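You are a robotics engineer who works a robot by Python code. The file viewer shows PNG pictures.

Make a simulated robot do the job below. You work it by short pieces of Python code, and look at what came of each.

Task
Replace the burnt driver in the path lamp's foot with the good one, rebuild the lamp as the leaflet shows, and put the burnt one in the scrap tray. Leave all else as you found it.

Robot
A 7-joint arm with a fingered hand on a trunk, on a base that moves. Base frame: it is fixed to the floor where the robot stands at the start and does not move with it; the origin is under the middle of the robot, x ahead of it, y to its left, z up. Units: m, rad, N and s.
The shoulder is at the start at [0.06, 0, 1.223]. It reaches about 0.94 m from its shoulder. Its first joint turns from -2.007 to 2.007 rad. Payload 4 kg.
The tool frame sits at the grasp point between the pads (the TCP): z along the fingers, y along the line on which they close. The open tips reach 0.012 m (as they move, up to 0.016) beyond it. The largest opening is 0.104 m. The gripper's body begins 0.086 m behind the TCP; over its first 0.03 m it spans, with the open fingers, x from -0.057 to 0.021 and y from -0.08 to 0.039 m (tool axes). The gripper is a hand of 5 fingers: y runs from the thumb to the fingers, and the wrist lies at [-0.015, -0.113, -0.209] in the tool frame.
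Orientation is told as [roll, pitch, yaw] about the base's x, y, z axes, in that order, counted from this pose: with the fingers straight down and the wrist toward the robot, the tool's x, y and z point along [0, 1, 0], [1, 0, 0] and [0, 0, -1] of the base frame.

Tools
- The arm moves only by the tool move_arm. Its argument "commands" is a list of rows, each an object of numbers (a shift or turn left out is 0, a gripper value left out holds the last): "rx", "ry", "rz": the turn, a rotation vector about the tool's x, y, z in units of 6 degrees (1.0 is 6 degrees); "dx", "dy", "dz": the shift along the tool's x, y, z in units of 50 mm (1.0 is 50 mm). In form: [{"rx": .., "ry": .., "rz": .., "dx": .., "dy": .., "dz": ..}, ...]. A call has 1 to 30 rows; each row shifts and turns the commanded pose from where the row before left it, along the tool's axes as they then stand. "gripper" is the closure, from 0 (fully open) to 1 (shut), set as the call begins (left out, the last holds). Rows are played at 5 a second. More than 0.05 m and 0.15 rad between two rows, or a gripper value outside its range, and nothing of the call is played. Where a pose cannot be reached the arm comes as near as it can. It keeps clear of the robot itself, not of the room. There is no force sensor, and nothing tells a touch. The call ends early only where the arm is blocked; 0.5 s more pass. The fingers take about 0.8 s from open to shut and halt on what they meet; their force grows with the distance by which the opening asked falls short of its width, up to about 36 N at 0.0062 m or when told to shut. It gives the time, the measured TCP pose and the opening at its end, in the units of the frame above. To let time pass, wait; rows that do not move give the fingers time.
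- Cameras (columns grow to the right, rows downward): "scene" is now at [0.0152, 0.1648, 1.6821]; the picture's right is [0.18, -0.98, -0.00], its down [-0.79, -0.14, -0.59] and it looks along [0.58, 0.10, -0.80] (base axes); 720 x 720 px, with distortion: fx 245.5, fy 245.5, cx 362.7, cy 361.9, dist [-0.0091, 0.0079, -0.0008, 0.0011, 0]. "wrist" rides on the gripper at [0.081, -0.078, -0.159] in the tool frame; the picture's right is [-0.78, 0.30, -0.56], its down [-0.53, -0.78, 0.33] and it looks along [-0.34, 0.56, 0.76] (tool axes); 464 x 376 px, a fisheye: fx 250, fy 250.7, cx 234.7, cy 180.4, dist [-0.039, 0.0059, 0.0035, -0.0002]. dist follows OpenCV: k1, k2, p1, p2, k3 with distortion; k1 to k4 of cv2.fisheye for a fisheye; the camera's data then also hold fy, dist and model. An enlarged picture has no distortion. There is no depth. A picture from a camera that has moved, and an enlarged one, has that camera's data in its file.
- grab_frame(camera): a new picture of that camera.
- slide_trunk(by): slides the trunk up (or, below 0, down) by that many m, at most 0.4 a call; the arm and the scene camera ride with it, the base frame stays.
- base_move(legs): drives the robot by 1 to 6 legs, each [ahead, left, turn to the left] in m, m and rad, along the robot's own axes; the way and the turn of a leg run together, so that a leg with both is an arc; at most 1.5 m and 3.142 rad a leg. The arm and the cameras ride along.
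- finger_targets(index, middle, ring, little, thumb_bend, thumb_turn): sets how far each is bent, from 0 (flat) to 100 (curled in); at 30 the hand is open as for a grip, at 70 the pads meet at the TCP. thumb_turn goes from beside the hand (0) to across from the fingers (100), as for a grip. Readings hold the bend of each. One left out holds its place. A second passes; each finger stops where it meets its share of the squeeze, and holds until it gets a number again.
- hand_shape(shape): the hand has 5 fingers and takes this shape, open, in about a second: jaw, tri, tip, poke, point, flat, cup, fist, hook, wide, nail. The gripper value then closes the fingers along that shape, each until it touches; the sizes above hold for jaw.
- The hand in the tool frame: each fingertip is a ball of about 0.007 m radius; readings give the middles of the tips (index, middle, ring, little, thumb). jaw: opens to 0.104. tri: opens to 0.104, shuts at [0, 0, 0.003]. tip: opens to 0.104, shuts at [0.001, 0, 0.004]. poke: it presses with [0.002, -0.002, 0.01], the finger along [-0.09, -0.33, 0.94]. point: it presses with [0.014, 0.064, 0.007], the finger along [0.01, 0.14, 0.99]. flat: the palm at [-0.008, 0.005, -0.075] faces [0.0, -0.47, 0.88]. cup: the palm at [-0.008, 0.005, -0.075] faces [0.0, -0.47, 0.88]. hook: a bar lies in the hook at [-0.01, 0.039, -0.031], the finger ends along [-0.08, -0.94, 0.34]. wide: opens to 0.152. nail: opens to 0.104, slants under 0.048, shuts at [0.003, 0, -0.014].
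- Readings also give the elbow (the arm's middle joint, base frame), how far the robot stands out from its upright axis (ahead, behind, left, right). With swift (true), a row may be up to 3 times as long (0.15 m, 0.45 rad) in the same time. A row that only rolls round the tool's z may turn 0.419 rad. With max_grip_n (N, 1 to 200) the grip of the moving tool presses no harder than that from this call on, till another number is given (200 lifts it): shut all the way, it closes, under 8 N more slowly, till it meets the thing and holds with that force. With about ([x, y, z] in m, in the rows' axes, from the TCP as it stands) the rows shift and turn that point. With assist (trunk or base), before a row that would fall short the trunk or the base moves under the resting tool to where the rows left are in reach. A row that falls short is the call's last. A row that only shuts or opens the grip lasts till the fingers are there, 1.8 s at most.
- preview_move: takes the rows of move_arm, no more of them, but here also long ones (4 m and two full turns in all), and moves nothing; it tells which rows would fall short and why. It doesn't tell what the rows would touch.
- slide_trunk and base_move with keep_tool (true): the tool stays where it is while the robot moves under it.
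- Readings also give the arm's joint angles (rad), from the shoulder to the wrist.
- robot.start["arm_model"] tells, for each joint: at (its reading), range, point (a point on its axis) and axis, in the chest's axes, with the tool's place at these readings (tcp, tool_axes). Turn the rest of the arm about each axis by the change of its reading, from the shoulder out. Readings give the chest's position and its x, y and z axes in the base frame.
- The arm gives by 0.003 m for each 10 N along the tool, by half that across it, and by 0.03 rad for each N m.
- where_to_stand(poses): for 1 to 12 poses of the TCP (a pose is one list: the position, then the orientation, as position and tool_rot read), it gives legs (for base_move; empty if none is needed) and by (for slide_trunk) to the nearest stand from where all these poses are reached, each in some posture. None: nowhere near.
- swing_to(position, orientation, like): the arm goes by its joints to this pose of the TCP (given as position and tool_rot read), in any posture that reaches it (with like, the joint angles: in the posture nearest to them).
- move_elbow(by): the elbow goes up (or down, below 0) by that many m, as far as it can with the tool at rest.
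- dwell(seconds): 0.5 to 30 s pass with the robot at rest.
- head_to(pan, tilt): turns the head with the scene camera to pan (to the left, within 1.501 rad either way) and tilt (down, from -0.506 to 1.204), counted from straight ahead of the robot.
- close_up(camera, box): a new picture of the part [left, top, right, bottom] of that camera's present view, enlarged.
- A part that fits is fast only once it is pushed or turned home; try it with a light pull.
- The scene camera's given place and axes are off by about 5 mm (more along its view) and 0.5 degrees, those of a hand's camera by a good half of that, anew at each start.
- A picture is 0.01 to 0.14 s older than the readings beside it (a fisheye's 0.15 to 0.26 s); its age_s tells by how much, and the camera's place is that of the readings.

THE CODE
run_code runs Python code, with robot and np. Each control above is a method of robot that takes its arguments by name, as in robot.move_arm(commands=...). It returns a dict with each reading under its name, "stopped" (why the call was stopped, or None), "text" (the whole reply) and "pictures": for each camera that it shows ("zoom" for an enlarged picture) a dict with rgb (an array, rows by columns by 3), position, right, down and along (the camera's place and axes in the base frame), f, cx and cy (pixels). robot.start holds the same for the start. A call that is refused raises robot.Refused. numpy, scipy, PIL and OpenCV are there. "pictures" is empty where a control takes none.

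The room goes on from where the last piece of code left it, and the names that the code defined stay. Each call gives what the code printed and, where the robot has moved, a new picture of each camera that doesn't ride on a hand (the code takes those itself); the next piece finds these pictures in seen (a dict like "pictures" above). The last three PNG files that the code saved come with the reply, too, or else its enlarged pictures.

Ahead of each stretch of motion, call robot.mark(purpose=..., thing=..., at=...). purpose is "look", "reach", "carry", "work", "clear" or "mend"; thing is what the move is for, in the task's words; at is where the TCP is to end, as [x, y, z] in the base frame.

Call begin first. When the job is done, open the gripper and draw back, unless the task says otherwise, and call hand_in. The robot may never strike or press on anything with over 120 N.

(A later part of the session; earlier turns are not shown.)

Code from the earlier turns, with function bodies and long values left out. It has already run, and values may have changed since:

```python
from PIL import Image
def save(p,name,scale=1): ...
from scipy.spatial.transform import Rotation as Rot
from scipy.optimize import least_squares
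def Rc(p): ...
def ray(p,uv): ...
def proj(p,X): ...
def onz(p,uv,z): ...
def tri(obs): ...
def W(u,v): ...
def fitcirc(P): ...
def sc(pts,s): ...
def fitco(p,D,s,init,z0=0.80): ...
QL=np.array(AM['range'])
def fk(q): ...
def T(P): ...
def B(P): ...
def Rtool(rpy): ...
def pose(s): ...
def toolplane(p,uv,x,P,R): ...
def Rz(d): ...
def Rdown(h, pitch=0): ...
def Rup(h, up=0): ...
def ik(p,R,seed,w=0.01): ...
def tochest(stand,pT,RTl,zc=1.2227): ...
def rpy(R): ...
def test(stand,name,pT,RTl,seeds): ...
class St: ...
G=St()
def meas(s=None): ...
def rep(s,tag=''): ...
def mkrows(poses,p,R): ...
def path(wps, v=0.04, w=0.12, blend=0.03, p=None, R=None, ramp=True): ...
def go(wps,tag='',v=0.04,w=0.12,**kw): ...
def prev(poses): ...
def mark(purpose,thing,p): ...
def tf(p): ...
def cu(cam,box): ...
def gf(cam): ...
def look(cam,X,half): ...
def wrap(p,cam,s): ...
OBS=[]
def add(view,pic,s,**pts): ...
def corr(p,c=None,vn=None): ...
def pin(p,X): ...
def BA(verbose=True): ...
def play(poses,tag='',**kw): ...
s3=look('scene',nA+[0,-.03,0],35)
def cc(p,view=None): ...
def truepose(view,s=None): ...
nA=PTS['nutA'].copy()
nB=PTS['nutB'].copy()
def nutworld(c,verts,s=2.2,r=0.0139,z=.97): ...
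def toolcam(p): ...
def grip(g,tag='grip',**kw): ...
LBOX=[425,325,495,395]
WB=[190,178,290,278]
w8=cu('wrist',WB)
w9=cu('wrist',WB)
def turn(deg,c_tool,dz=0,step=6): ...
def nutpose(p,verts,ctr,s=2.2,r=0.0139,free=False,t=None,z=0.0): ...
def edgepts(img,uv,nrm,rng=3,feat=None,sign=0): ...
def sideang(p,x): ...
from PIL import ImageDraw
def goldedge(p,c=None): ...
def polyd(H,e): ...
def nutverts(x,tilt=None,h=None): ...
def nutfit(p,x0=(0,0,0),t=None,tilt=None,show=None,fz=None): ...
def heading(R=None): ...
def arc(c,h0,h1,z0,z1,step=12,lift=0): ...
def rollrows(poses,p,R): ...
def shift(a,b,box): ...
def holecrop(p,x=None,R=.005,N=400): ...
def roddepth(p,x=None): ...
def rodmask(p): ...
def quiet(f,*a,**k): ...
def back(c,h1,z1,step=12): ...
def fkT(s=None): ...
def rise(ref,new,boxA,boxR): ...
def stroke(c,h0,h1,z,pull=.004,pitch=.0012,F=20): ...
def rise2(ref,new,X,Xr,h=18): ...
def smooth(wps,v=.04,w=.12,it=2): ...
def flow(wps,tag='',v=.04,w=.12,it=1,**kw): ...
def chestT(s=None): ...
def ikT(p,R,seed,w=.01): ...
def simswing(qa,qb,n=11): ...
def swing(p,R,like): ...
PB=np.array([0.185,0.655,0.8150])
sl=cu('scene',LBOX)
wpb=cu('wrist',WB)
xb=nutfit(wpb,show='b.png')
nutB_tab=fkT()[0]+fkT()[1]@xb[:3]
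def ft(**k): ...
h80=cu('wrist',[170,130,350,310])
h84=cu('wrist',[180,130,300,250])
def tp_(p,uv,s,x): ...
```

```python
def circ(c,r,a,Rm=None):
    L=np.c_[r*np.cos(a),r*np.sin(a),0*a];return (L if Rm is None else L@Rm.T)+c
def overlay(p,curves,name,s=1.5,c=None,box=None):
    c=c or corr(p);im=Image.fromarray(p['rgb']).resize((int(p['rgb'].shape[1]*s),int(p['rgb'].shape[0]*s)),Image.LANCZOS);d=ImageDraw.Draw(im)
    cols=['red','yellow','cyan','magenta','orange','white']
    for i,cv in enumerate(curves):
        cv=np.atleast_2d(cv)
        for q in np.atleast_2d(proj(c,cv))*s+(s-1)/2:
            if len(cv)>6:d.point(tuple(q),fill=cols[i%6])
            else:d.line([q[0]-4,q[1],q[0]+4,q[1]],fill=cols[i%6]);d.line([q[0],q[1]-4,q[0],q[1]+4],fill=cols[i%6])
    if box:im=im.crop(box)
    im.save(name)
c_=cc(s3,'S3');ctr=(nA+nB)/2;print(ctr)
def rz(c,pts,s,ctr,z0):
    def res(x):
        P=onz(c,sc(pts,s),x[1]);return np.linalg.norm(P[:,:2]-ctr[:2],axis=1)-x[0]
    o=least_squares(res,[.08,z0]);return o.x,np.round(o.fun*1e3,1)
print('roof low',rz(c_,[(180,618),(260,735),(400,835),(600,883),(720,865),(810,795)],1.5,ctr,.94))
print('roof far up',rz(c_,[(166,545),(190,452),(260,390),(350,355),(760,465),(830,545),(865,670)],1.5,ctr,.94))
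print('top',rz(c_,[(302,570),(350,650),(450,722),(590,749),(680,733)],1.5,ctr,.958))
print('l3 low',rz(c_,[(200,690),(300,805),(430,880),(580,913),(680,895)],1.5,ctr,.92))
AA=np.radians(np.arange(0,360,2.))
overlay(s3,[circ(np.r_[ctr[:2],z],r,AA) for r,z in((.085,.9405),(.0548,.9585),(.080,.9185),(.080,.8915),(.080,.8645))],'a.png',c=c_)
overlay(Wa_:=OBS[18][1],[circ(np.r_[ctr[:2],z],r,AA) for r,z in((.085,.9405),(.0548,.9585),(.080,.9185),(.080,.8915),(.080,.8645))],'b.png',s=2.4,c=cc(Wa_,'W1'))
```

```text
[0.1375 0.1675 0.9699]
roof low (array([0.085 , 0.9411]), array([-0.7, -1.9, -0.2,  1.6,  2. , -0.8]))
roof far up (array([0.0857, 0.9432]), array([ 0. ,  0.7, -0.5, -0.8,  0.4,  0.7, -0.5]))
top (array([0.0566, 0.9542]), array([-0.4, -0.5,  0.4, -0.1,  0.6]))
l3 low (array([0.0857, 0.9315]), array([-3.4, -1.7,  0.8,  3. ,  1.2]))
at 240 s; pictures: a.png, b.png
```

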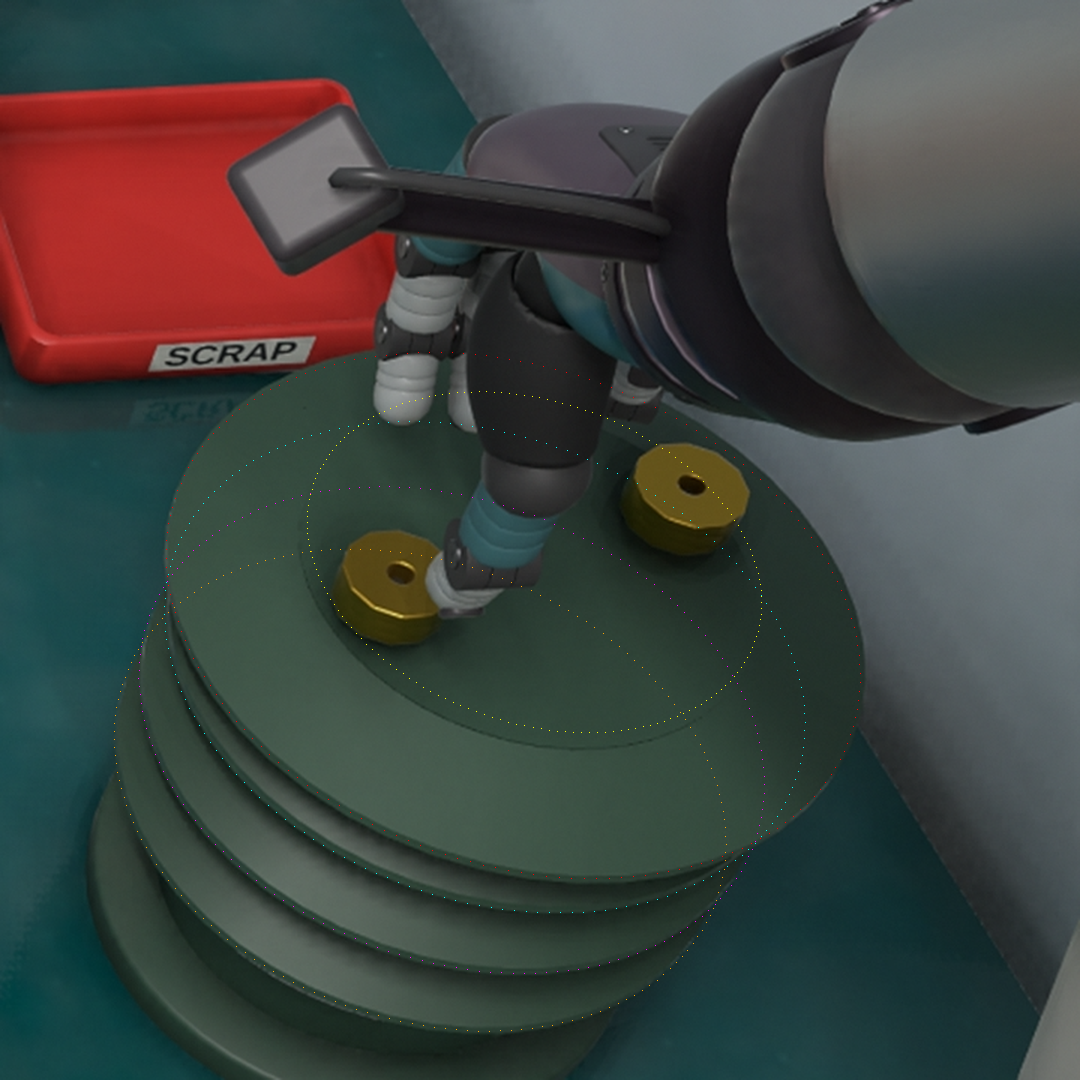

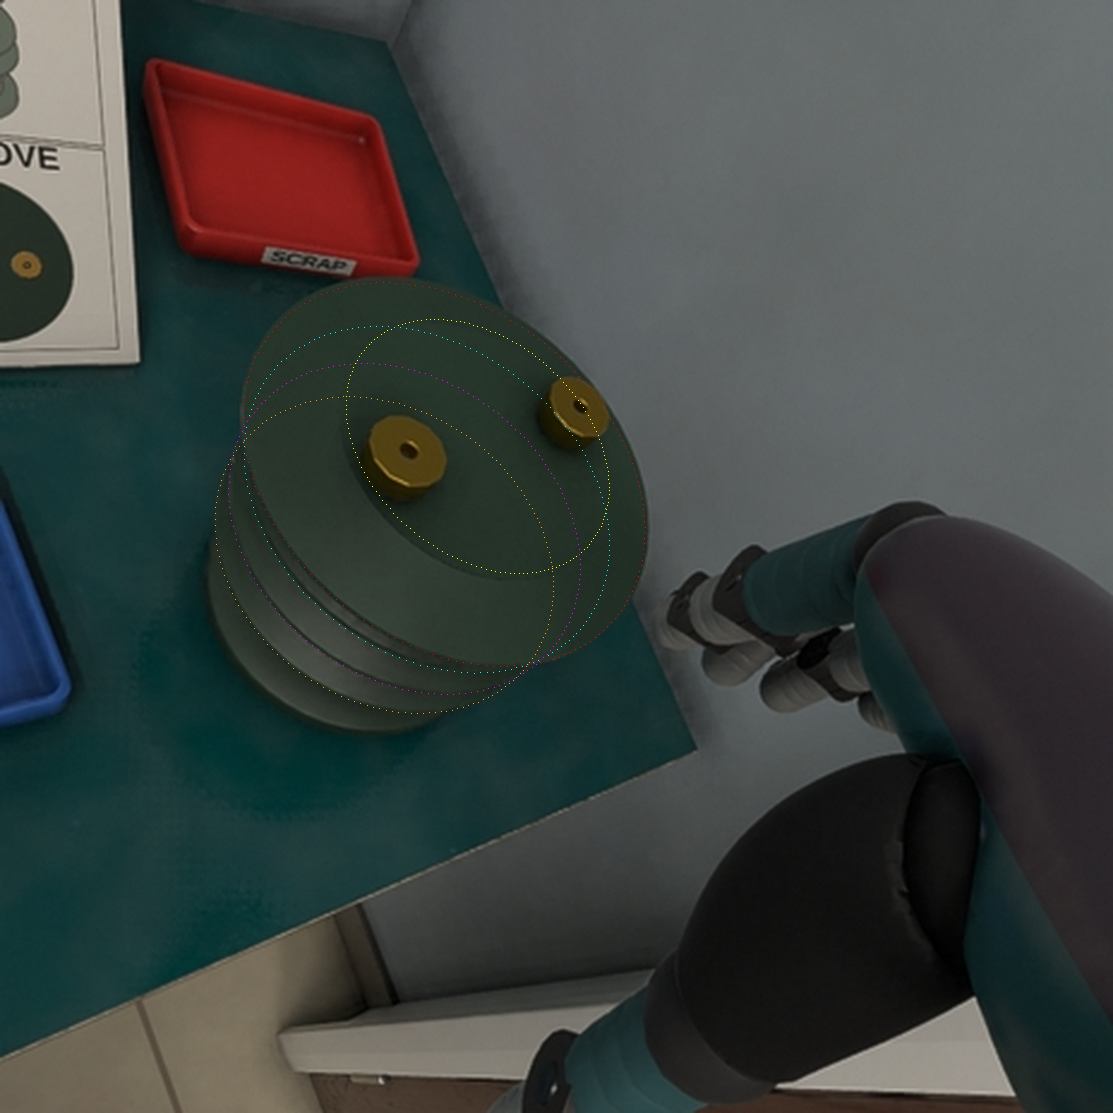

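```python
LC=np.array([0.1367,0.1680])
def rimpose(c,h,r,z,up,tip=(-.001,.030,.004)):
    R=Rup(h,up);P=np.r_[c[0]-r*np.cos(np.radians(h)),c[1]-r*np.sin(np.radians(h)),z];return P-R@np.array(tip),R
hR=-25
pg,Rg=rimpose(LC,hR,.0663,.9399,10);slope=Rz(hR)@np.array([np.cos(np.radians(24)),0,np.sin(np.radians(24))])
ppre=pg-.06*slope+[0,0,.01];print(pg,ppre)
def ikel(p,R,seed,el):
    pc=G.cR.T@(np.array(p)-chestT());Rr=G.cR.T@R
    def res(q):
        t,Rq,J=fk(q);return np.r_[(t-pc)*10,Rot.from_matrix(Rq@Rr.T).as_rotvec(),.05*(G.cR@J[3]+chestT()-el)]
    s=least_squares(res,np.clip(seed,QL[:,0]+1e-3,QL[:,1]-1e-3),bounds=(QL[:,0],QL[:,1]));return s.x,np.linalg.norm(s.fun[:6]),G.cR@fk(s.x)[2][3]+chestT()
for el in ([-.25,.2,1.3],[-.2,.28,1.38],[-.12,.4,1.45]):
    for p in (ppre,pg): print(ikel(p,Rg,[.8,1.3,.6,1.9,-.3,-1.1,2.4],np.array(el)))
pk,Rk=rimpose([.045,.79],15,.0663,.803,10)
for el in ([-.25,.2,1.3],[-.1,.4,1.25],[-.1,.55,1.35]): print('park',ikel(pk,Rk,[-.1,1.8,.7,1.8,-.4,-1.5,2.1],np.array(el)))
qg=ikel(ppre,Rg,[.8,1.3,.6,1.9,-.3,-1.1,2.4],np.array([-.2,.28,1.38]))[0]
simswing(np.array(G.s['joint angles']),qg,9)
```

```text
[0.0679 0.199  0.9687] [0.0182 0.2221 0.9543]
(array([ 0.8289,  1.2296,  0.468 ,  2.1515, -0.3087, -1.085 ,  2.6005]), np.float64(3.2727409291302016e-05), array([-0.2703,  0.1974,  1.3403]))
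(array([ 0.8508,  1.2271,  0.5962,  2.0282, -0.2157, -0.9242,  2.5128]), np.float64(3.1583329294183886e-05), array([-0.2772,  0.1952,  1.3412]))
(array([ 0.4906,  1.1273,  0.1582,  2.1515, -0.2782, -1.1809,  2.9479]), np.float64(1.2304682020830685e-05), array([-0.1831,  0.2638,  1.3732]))
(array([ 0.4981,  1.0839,  0.2302,  2.0281, -0.235 , -1.0042,  2.9318]), np.float64(1.1304313674441961e-06), array([-0.1892,  0.2676,  1.3868]))
(array([ 0.4331,  1.1204,  0.1052,  2.1515, -0.27  , -1.195 ,  3.002 ]), np.float64(0.00016465722494197866), array([-0.1702,  0.2767,  1.3754]))
(array([ 0.4297,  1.0719,  0.1597,  2.0281, -0.2339, -1.0185,  3.002 ]), np.float64(0.00017017676589064243), array([-0.1748,  0.283 ,  1.3905]))
park (array([-0.0357,  2.2385,  0.8687,  1.8961, -0.4161, -1.5344,  1.8742]), np.float64(0.00021532159071405824), array([-0.1283,  0.4124,  1.0061]))
park (array([-0.3895,  1.9191,  0.72  ,  1.896 , -0.0832, -1.6455,  2.3028]), np.float64(0.00010938211133755222), array([-0.0576,  0.5082,  1.1032]))
park (array([-0.7926,  1.6514,  0.4583,  1.896 ,  0.2903, -1.5954,  2.7758]), np.float64(0.00011198675796939155), array([-0.0664,  0.645 ,  1.1945]))
0.0 tcp [0.098 0.599 1.   ] minY 0.54 minZ 0.989 maxX 0.148 wrist [0.03 0.58 1.15] elb [-0.17  0.44  1.49]
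0.1 tcp [0.112 0.538 0.981] minY 0.457 minZ 0.969 maxX 0.16 wrist [0.03 0.53 1.13] elb [-0.16  0.42  1.47]
0.2 tcp [0.122 0.478 0.969] minY 0.39 minZ 0.958 maxX 0.151 wrist [0.02 0.48 1.1 ] elb [-0.16  0.39  1.46]
0.4 tcp [0.126 0.42  0.964] minY 0.341 minZ 0.953 maxX 0.146 wrist [0.01 0.44 1.08] elb [-0.15  0.37  1.45]
0.5 tcp [0.122 0.366 0.964] minY 0.298 minZ 0.95 maxX 0.135 wrist [-0.01  0.4   1.06] elb [-0.15  0.35  1.43]
0.6 tcp [0.108 0.318 0.967] minY 0.252 minZ 0.929 maxX 0.12 wrist [-0.03  0.37  1.04] elb [-0.16  0.33  1.42]
0.8 tcp [0.085 0.277 0.968] minY 0.225 minZ 0.906 maxX 0.099 wrist [-0.06  0.34  1.03] elb [-0.16  0.31  1.4 ]
0.9 tcp [0.054 0.245 0.965] minY 0.212 minZ 0.894 maxX 0.065 wrist [-0.09  0.32  1.01] elb [-0.17  0.28  1.39]
1.0 tcp [0.018 0.222 0.954] minY 0.198 minZ 0.892 maxX 0.034 wrist [-0.12  0.3   1.  ] elb [-0.18  0.26  1.37]
at 240 s; pictures: none, as the robot has not moved
```

```python
ft(index=52,middle=51,ring=96,little=96,thumb_bend=72)
ppre=pg-.10*slope+[0,0,.025]
qg,e,el=ikel(ppre,Rg,[.8,1.3,.6,1.9,-.3,-1.1,2.4],np.array([-.245,.23,1.36]));print(qg,e,el)
simswing(np.array(G.s['joint angles']),qg,7)
swing(ppre,Rg,qg);print(G.s['fingertips'],G.s['bend'])
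save(gf('wrist'),'a.png',2)
```

```text
[52.0, 51.0, 86.0, 87.0, 73.0, 100.0] [[0.0062, 0.0302, 0.0042], [-0.0108, 0.0319, 0.0043], [-0.0231, -0.0209, -0.0326], [-0.0322, -0.0196, -0.041], [0.0027, -0.0041, 0.002]] 0.0198 None
[ 0.7043  1.1892  0.2933  2.2382 -0.3459 -1.2298  2.752 ] 9.74115965055567e-06 [-0.2351  0.2186  1.3535]
0.0 tcp [0.098 0.599 1.   ] minY 0.54 minZ 0.989 maxX 0.148 wrist [0.03 0.58 1.15] elb [-0.17  0.44  1.49]
0.2 tcp [0.109 0.512 0.972] minY 0.427 minZ 0.96 maxX 0.154 wrist [0.02 0.51 1.12] elb [-0.16  0.4   1.47]
0.3 tcp [0.11  0.432 0.956] minY 0.348 minZ 0.946 maxX 0.133 wrist [0.   0.45 1.08] elb [-0.16  0.36  1.45]
0.5 tcp [0.099 0.362 0.952] minY 0.293 minZ 0.938 maxX 0.112 wrist [-0.03  0.39  1.06] elb [-0.17  0.32  1.43]
0.7 tcp [0.073 0.305 0.955] minY 0.241 minZ 0.912 maxX 0.087 wrist [-0.07  0.35  1.03] elb [-0.18  0.28  1.4 ]
0.8 tcp [0.034 0.263 0.957] minY 0.225 minZ 0.89 maxX 0.047 wrist [-0.11  0.33  1.01] elb [-0.21  0.25  1.38]
1.0 tcp [-0.015  0.238  0.953] minY 0.214 minZ 0.891 maxX 0.001 wrist [-0.16  0.32  1.  ] elb [-0.24  0.22  1.35]
swing t 247.9 stop None pos [-0.0156  0.237   0.9526] err mm [-0.7 -0.6 -0.5] rot [-0.02  0.18  0.03] open 0.0198 q [ 0.75  1.2   0.33  2.24 -0.35 -1.22  2.71] elb [-0.25  0.21  1.35]
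[[0.0062, 0.0302, 0.0042], [-0.0108, 0.0319, 0.0043], [-0.0238, -0.0137, -0.0564], [-0.0354, -0.0132, -0.0607], [0.0027, -0.0041, 0.002]] [52.0, 51.0, 96.0, 96.0, 73.0, 100.0]
at 248 s; pictures: scene, a.png
```

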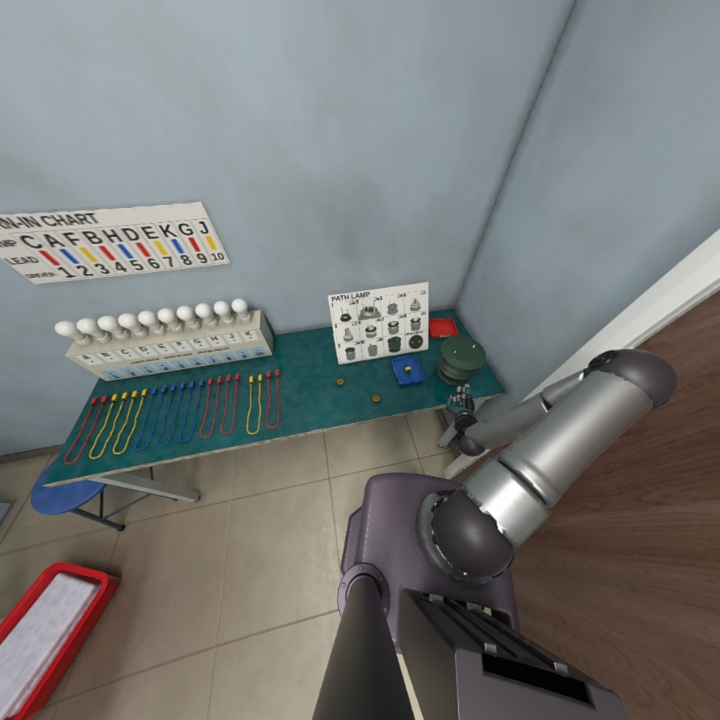

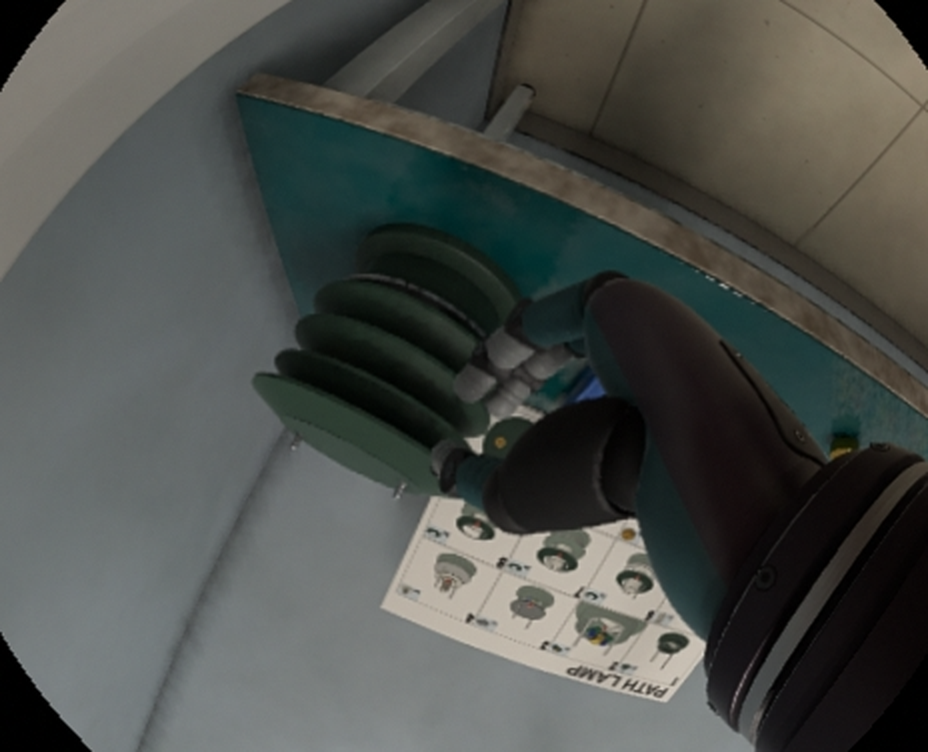

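```python
wu=cu('wrist',[115,105,265,255]);
rims=[(.085,.940),(.085,.9425),(.056,.9555),(.080,.9185),(.080,.8915),(.080,.8645)]
overlay(wu,[circ(np.r_[LC,z],r,AA) for r,z in rims]+[[np.r_[nA[:2],.966],np.r_[nB[:2],.966]]],'a.png',s=2.4)
wu2=cu('wrist',[100,20,160,80]);save(wu2,'b.png',2)
su=cu('scene',[425,330,505,410]);overlay(su,[circ(np.r_[LC,z],r,AA) for r,z in rims]+[np.array(G.s['fingertips'])@meas()[1].T+meas()[0]],'c.png',s=1.5)
```

```text
at 248 s; pictures: a.png, b.png, c.png
```

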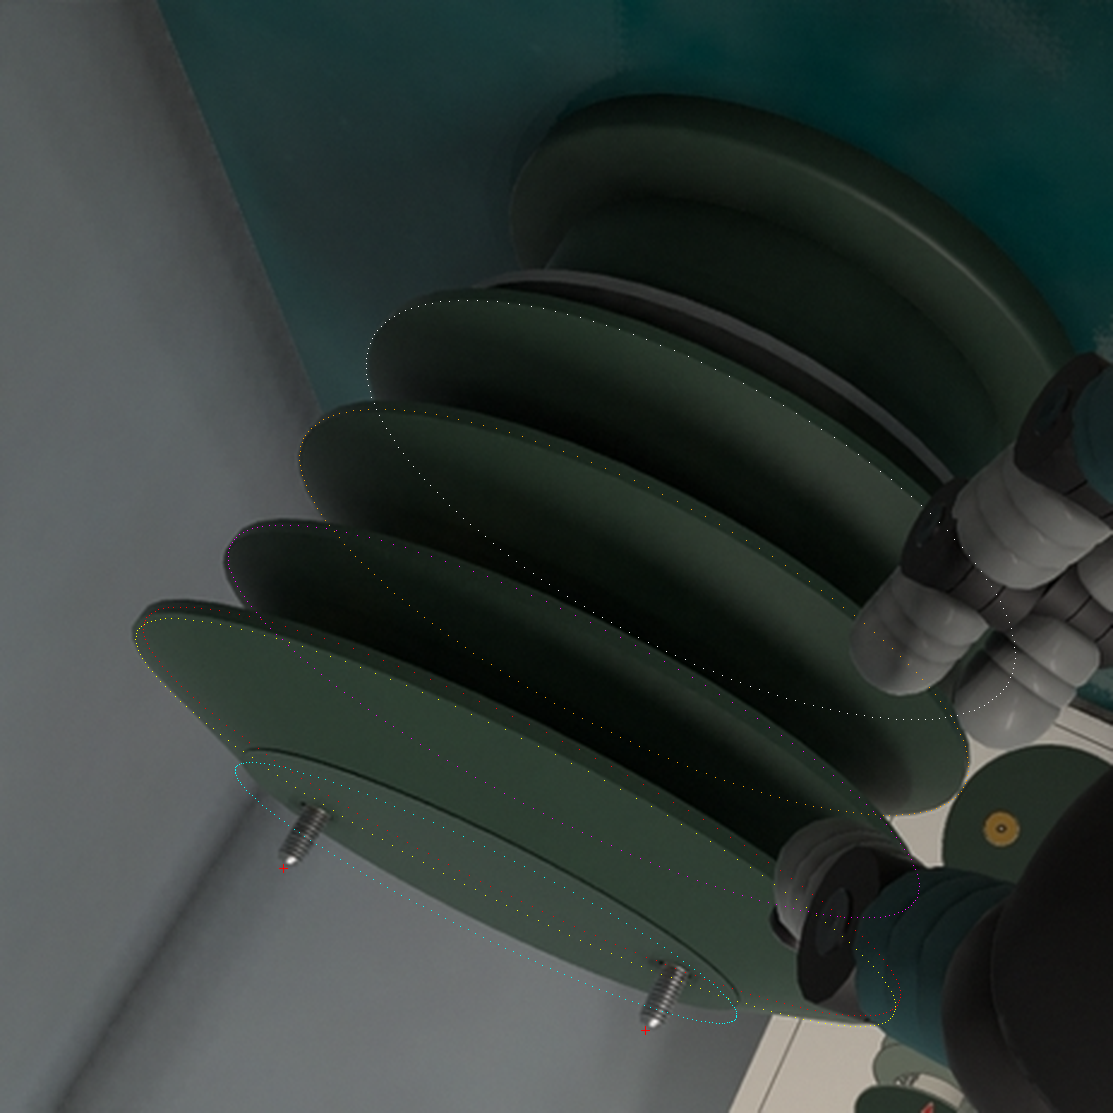

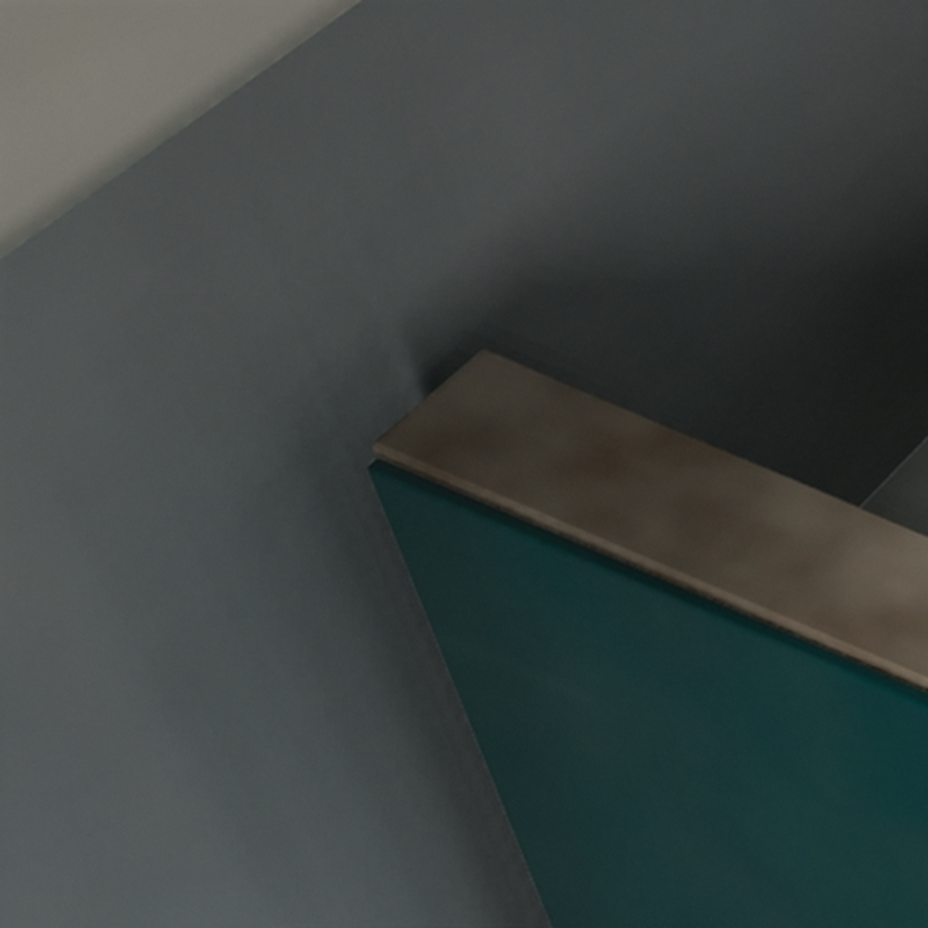

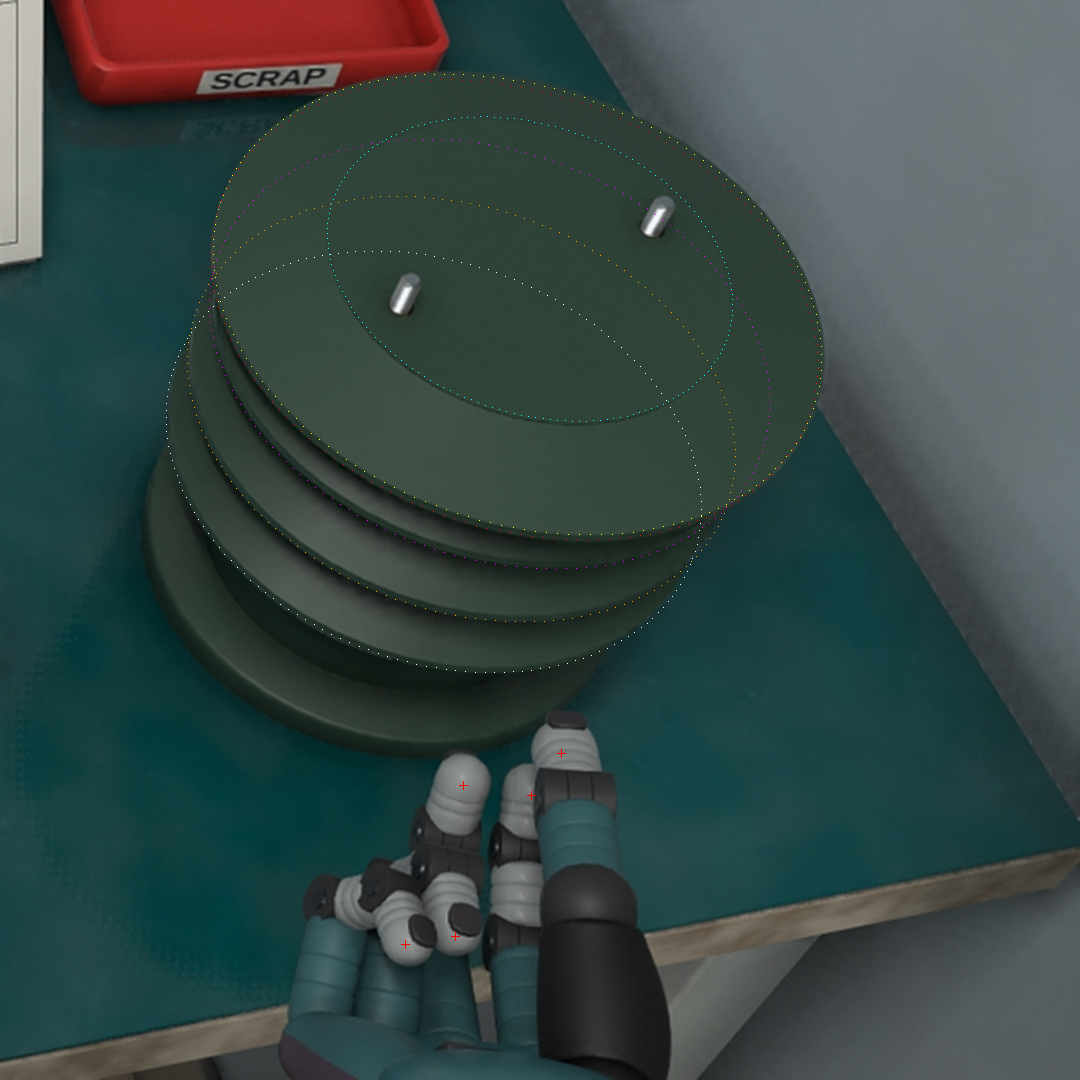

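```python
def wcam(p,P=None,R=None):
    # wrist camera placed by a given tool pose (default: the commanded one)
    if P is None:P,R=p['cmd']
    t=toolcam(p);q=dict(t);q['position']=P+R@t['position']
    for k in('right','down','along'):q[k]=R@t[k]
    return q
pg=pg+[0,0,-.001]
flow([(pg-.05*slope+[0,0,.002],Rg,.025),(pg-.028*slope,Rg,.012)],'near')
wu=cu('wrist',[150,140,290,280]);tips=lambda:np.array(G.s['fingertips'])@G.R.T+G.p
overlay(wu,[circ(np.r_[LC,z],r,AA) for r,z in rims]+[tips()],'a.png',s=2.4,c=wcam(wu))
su=cu('scene',[435,345,485,395]);save(su,'c.png',1.5)
```

```text
near t 249.6 stop None pos [0.0444 0.2093 0.9559] err mm [-0.3 -0.5 -0.5] rot [-0.02  0.18  0.03] open 0.0198 q [ 0.79  1.22  0.49  2.08 -0.26 -1.02  2.61] elb [-0.26  0.2   1.34]
at 250 s; pictures: scene, a.png, c.png
```

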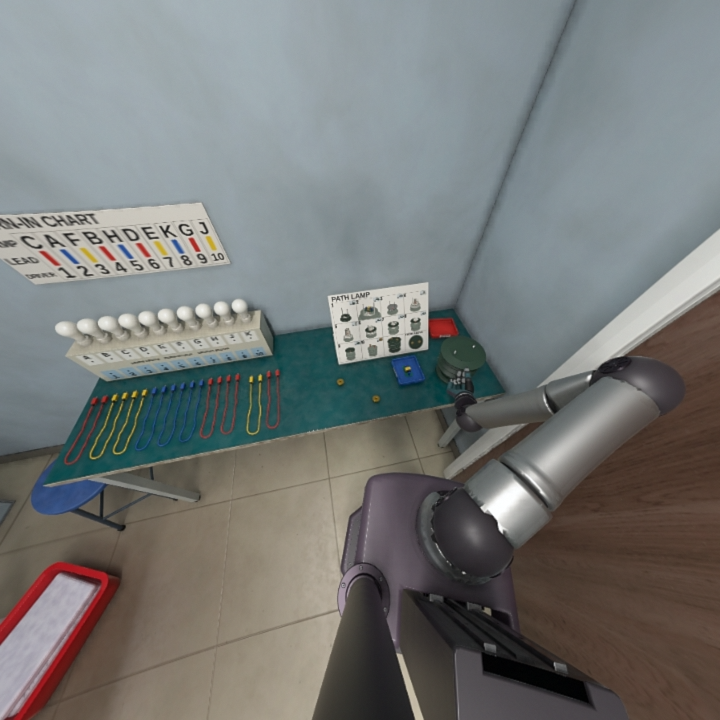

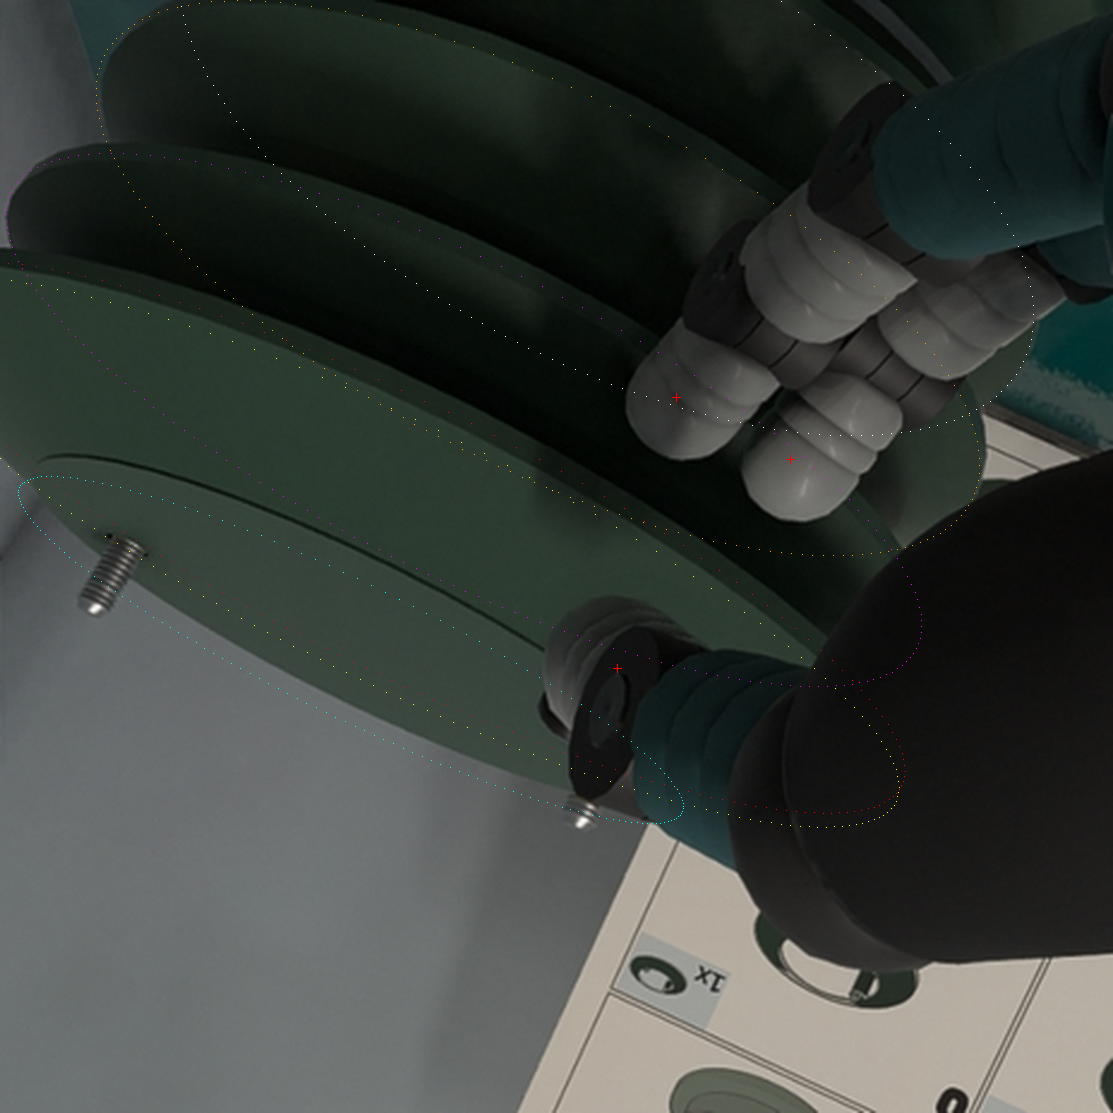

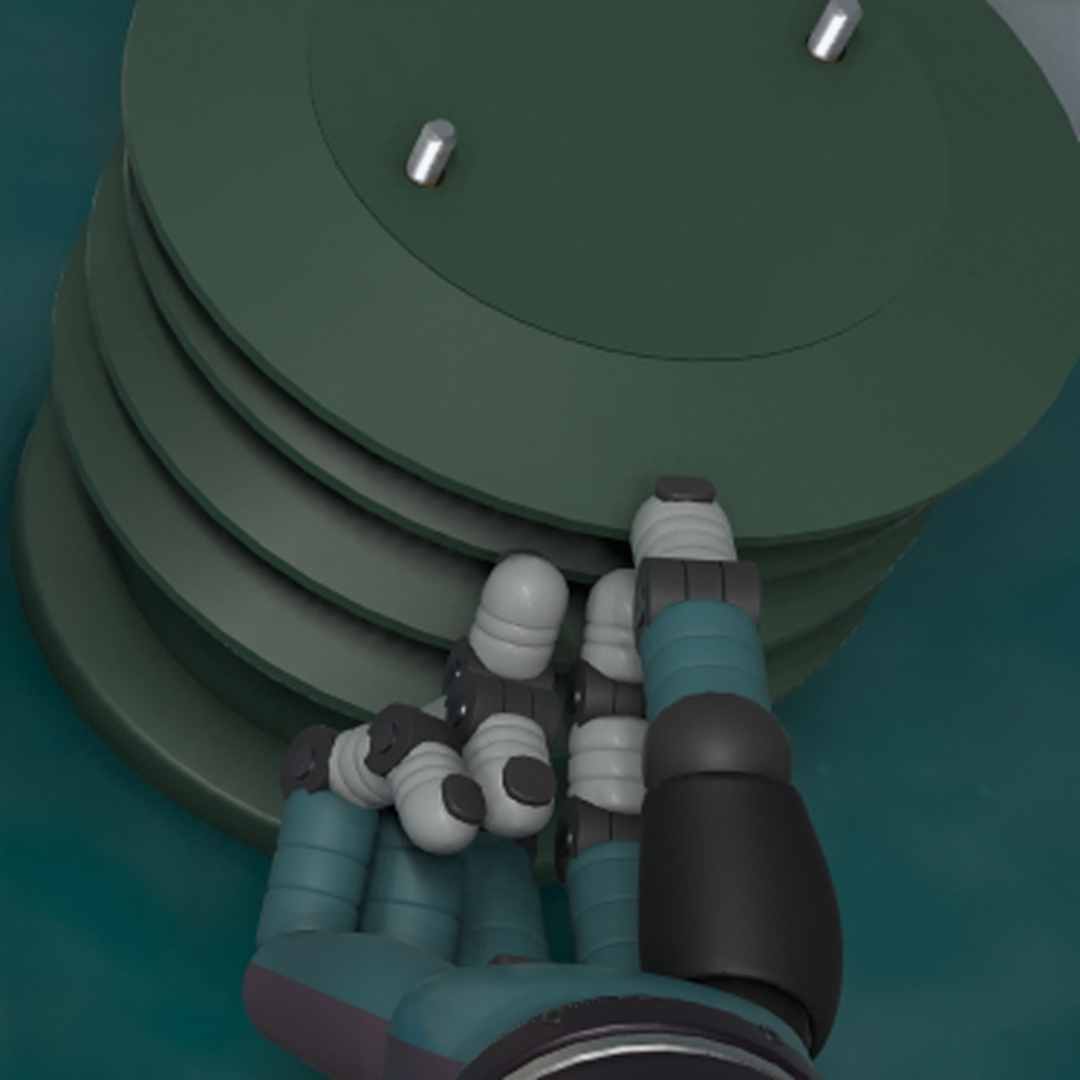

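```python
cw=wcam(wu)
def zfor(c,pts,s,ctr,r):
    o=[]
    for q in pts:
        f=lambda z:np.linalg.norm(onz(c,sc(q,s),z[0])[:2]-ctr)-r
        zs=np.arange(.80,.99,.0002);v=np.array([f([z]) for z in zs]);i=np.where(np.diff(np.sign(v))!=0)[0];o.append(round(zs[i[-1]],4) if len(i) else None)
    return o
print('roof low',zfor(cw,[(0,247),(200,300),(400,382),(600,484),(750,588)],2.4,LC,.085))
print('roof up',zfor(cw,[(0,267),(200,318),(400,400),(600,503),(750,607)],2.4,LC,.085))
print('disc',zfor(cw,[(70,455),(200,484),(400,570),(540,650)],2.4,LC,.056))
print('l3 low',zfor(cw,[(120,142),(300,170),(450,226),(600,304)],2.4,LC,.080))
print('l3 up',zfor(cw,[(120,157),(300,187),(450,243),(600,322)],2.4,LC,.080))
for n,uv,P in(('B',(92,610),nB),('A',(580,824),nA)):
    d=ray(cw,sc(uv,2.4));o=cw['position'];k=(P[:2]-o[:2])@d[:2]/(d[:2]@d[:2]);print(n,o+k*d,P)
for uv,i in(((685,400),0),((802,463),1)):
    d=ray(cw,sc(uv,2.4));o=cw['position'];P=tips()[i];print(o+d*((P-o)@d)-P)
```

```text
roof low [np.float64(0.9376), np.float64(0.9388), np.float64(0.939), np.float64(0.9388), np.float64(0.9394)]
roof up [np.float64(0.9406), np.float64(0.941), np.float64(0.941), np.float64(0.9408), np.float64(0.9414)]
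disc [np.float64(0.952), np.float64(0.9518), np.float64(0.952), np.float64(0.9524)]
l3 low [np.float64(0.9164), np.float64(0.916), np.float64(0.9162), np.float64(0.9168)]
l3 up [np.float64(0.919), np.float64(0.9184), np.float64(0.9184), np.float64(0.9188)]
B [0.1431 0.1267 0.9636] [0.1429 0.126  0.9698]
A [0.1321 0.2105 0.9637] [0.1321 0.2089 0.9699]
[-0.      0.001  -0.0001]
[-0.0001  0.0015 -0.0001]
at 250 s; pictures: none, as the robot has not moved
```

```python
pg=pg+[0,0,-.001];slope=Rz(hR)@np.array([np.cos(np.radians(22)),0,np.sin(np.radians(22))])
go([(pg-.022*slope,Rg,.006),(pg,Rg,.008)],'in',max_grip_n=22);print(G.s['fingertips'],G.s['bend'])
WR=[140,140,300,300]
wr0=cu('wrist',WR);save(wr0,'a.png',2.4)
SR=[430,325,500,395];sr0=cu('scene',SR);save(sr0,'c.png',1.5)
```

```text
in t 251.2 stop None pos [0.0625 0.2019 0.9646] err mm [-5.4  2.9 -2.1] rot [0.49 0.96 0.32] open 0.0202 q [ 0.78  1.18  0.51  2.04 -0.22 -0.93  2.61] elb [-0.26  0.21  1.36]
[[0.0062, 0.0302, 0.0042], [-0.0108, 0.0319, 0.0043], [-0.0238, -0.0137, -0.0564], [-0.0342, -0.0127, -0.0614], [0.0027, -0.0041, 0.002]] [52.0, 51.0, 96.0, 96.0, 73.0, 100.0]
at 253 s; pictures: scene, a.png, c.png
```

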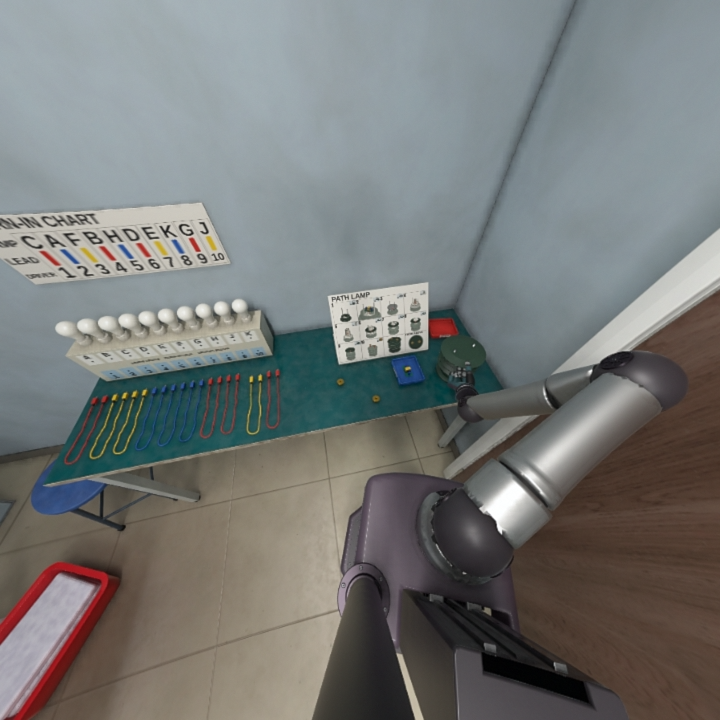

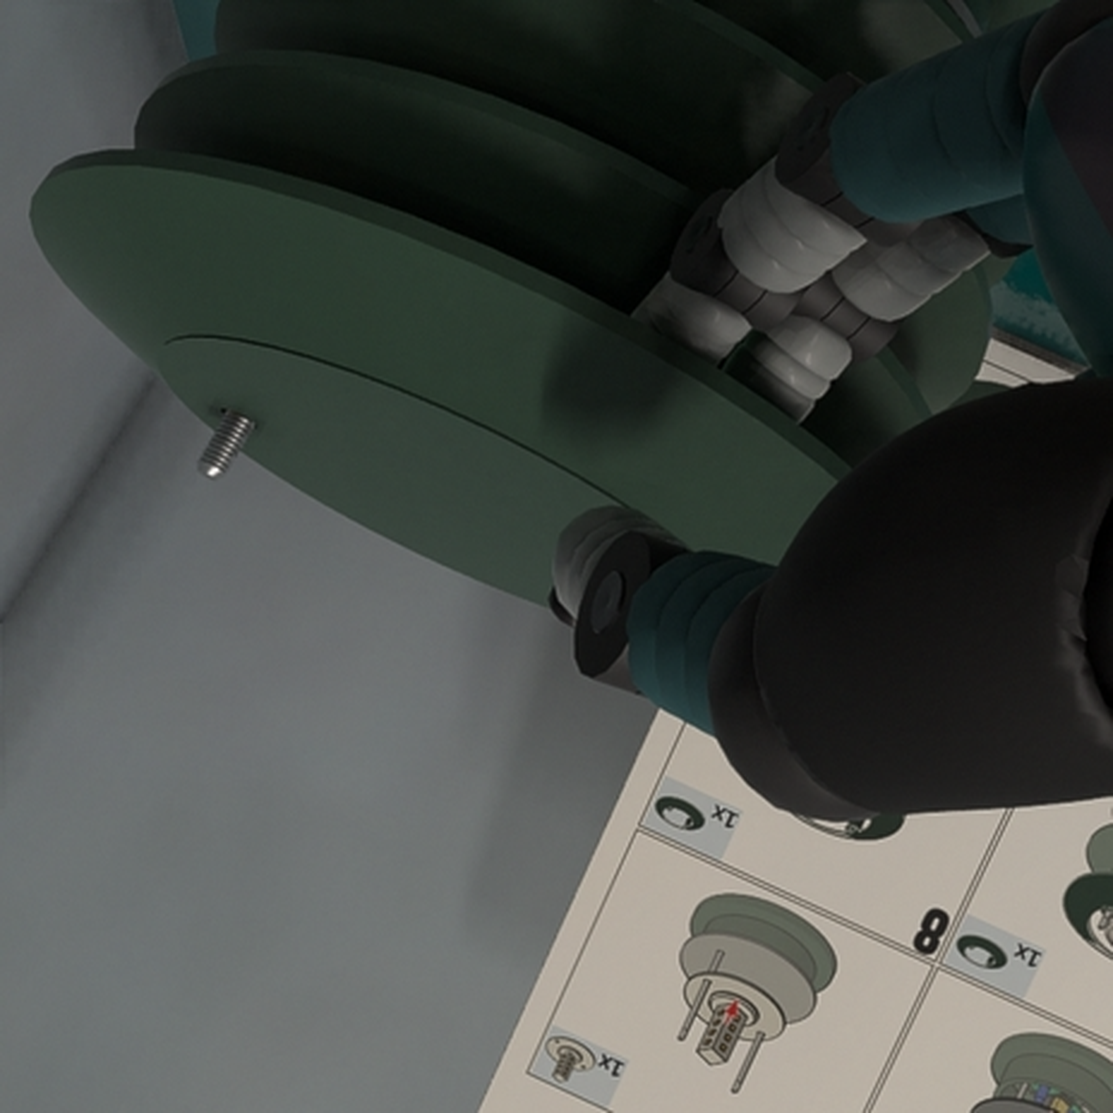

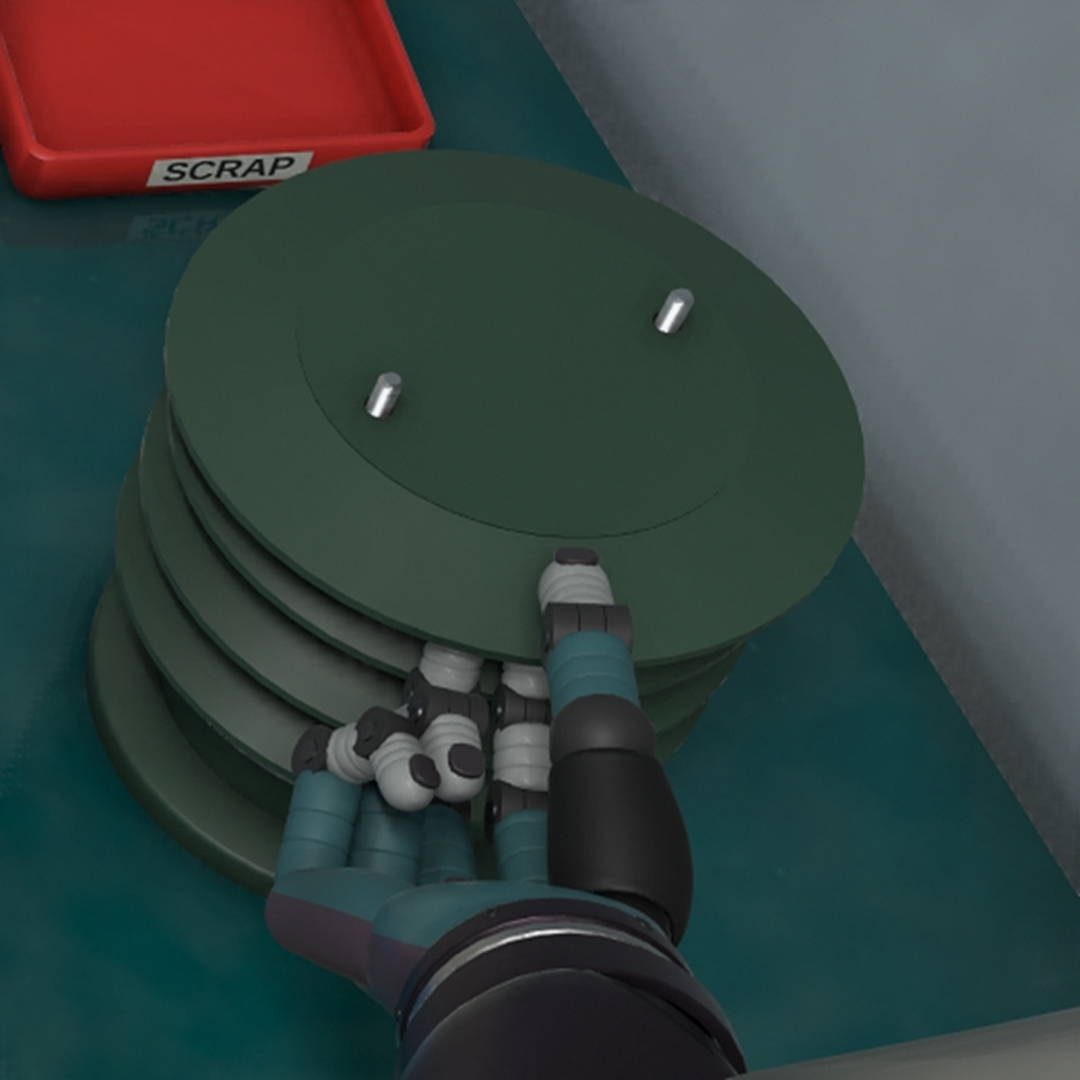

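```python
print(G.s['text'][-400:])
P,R=meas();print(P,fkT()[0],fkT(wu['s'])[0],meas(wu['s'])[0])
# refit the tool's pose against the lamp from the rod tip and rims
def rimres(c,D,s):
    o=[]
    for (r,z),pts in D:
        u=proj(c,circ(np.r_[LC,z],r,np.radians(np.arange(60,280,.25))))
        for q in sc(pts,s):
            d=np.linalg.norm(u-q,axis=1);i=min(d.argmin(),len(u)-2);t=u[i+1]-u[i];t/=np.linalg.norm(t);o.append(t[0]*(q-u[i])[1]-t[1]*(q-u[i])[0])
    return o
D=[((.085,.9389),[(120,149),(300,181),(500,255),(640,323),(800,424)]),((.085,.941),[(31,212),(120,166),(300,198),(500,273),(640,342),(800,444)]),((.056,.952),[(200,336),(400,390),(600,495)]),((.08,.9163),[(240,50),(400,76),(560,127),(690,187)])]
o=least_squares(lambda x:np.r_[rimres(wcam(wr0,P+x,R),D,2.4),proj(wcam(wr0,P+x,R),[.1431,.1267,.9637])-sc((209,474),2.4)],np.zeros(3),x_scale=.001,diff_step=None);print(o.x,np.round(o.fun,1))
for t in np.array(G.s['fingertips'])[:2]@R.T+P+o.x: print('r',np.linalg.norm(t[:2]-LC),'z',t[2])
save(cu('wrist',[222,155,282,215]),'a.png',2.4)
z=cu('scene',[445,360,475,390]);save(z,'b.png',1.5)
im=np.clip((cu('wrist',[222,155,282,215])['rgb']/255.)**.5*255,0,255).astype(np.uint8);Image.fromarray(im).resize((1100,1100),Image.LANCZOS).save('a.png')
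```

```text
.222, -0.93, 2.613]
elbow: [0.4356, -0.2759, 1.357]
joints allow a turn about the tool's z of: [0.873, -2.967]
trunk travel left (down, up): [-0.803, 0.187]
robot x, y, heading: [0.0836, -0.1728, 0.392]
stands out: [0.611, 0.276, 0.276, 0.308]
chest position: [0.0844, -0.1757, 1.2236]
chest axes: [[0.9247, 0.3806, -0.0002], [-0.3806, 0.9247, 0.0], [0.0002, 0.0, 1.0]]
head pan, tilt: [0.176, 0.935]
[0.0625 0.2019 0.9646] [0.0633 0.2013 0.9649] [0.0453 0.2095 0.9565] [0.0444 0.2093 0.9559]
[-0.      0.0006 -0.0014] [ 1.5 -1.1 -1.4 -0.3  1.3 -0.2 -1.  -2.  -2.  -1.   0.5  0.5 -0.6 -1.9
  1.9 -0.9  0.9  3.1 -2.1  4.2]
r 0.07329555621358669 z 0.9340395309788626
r 0.07355051324216748 z 0.9323877520463002
at 253 s; pictures: b.png, a.png
```

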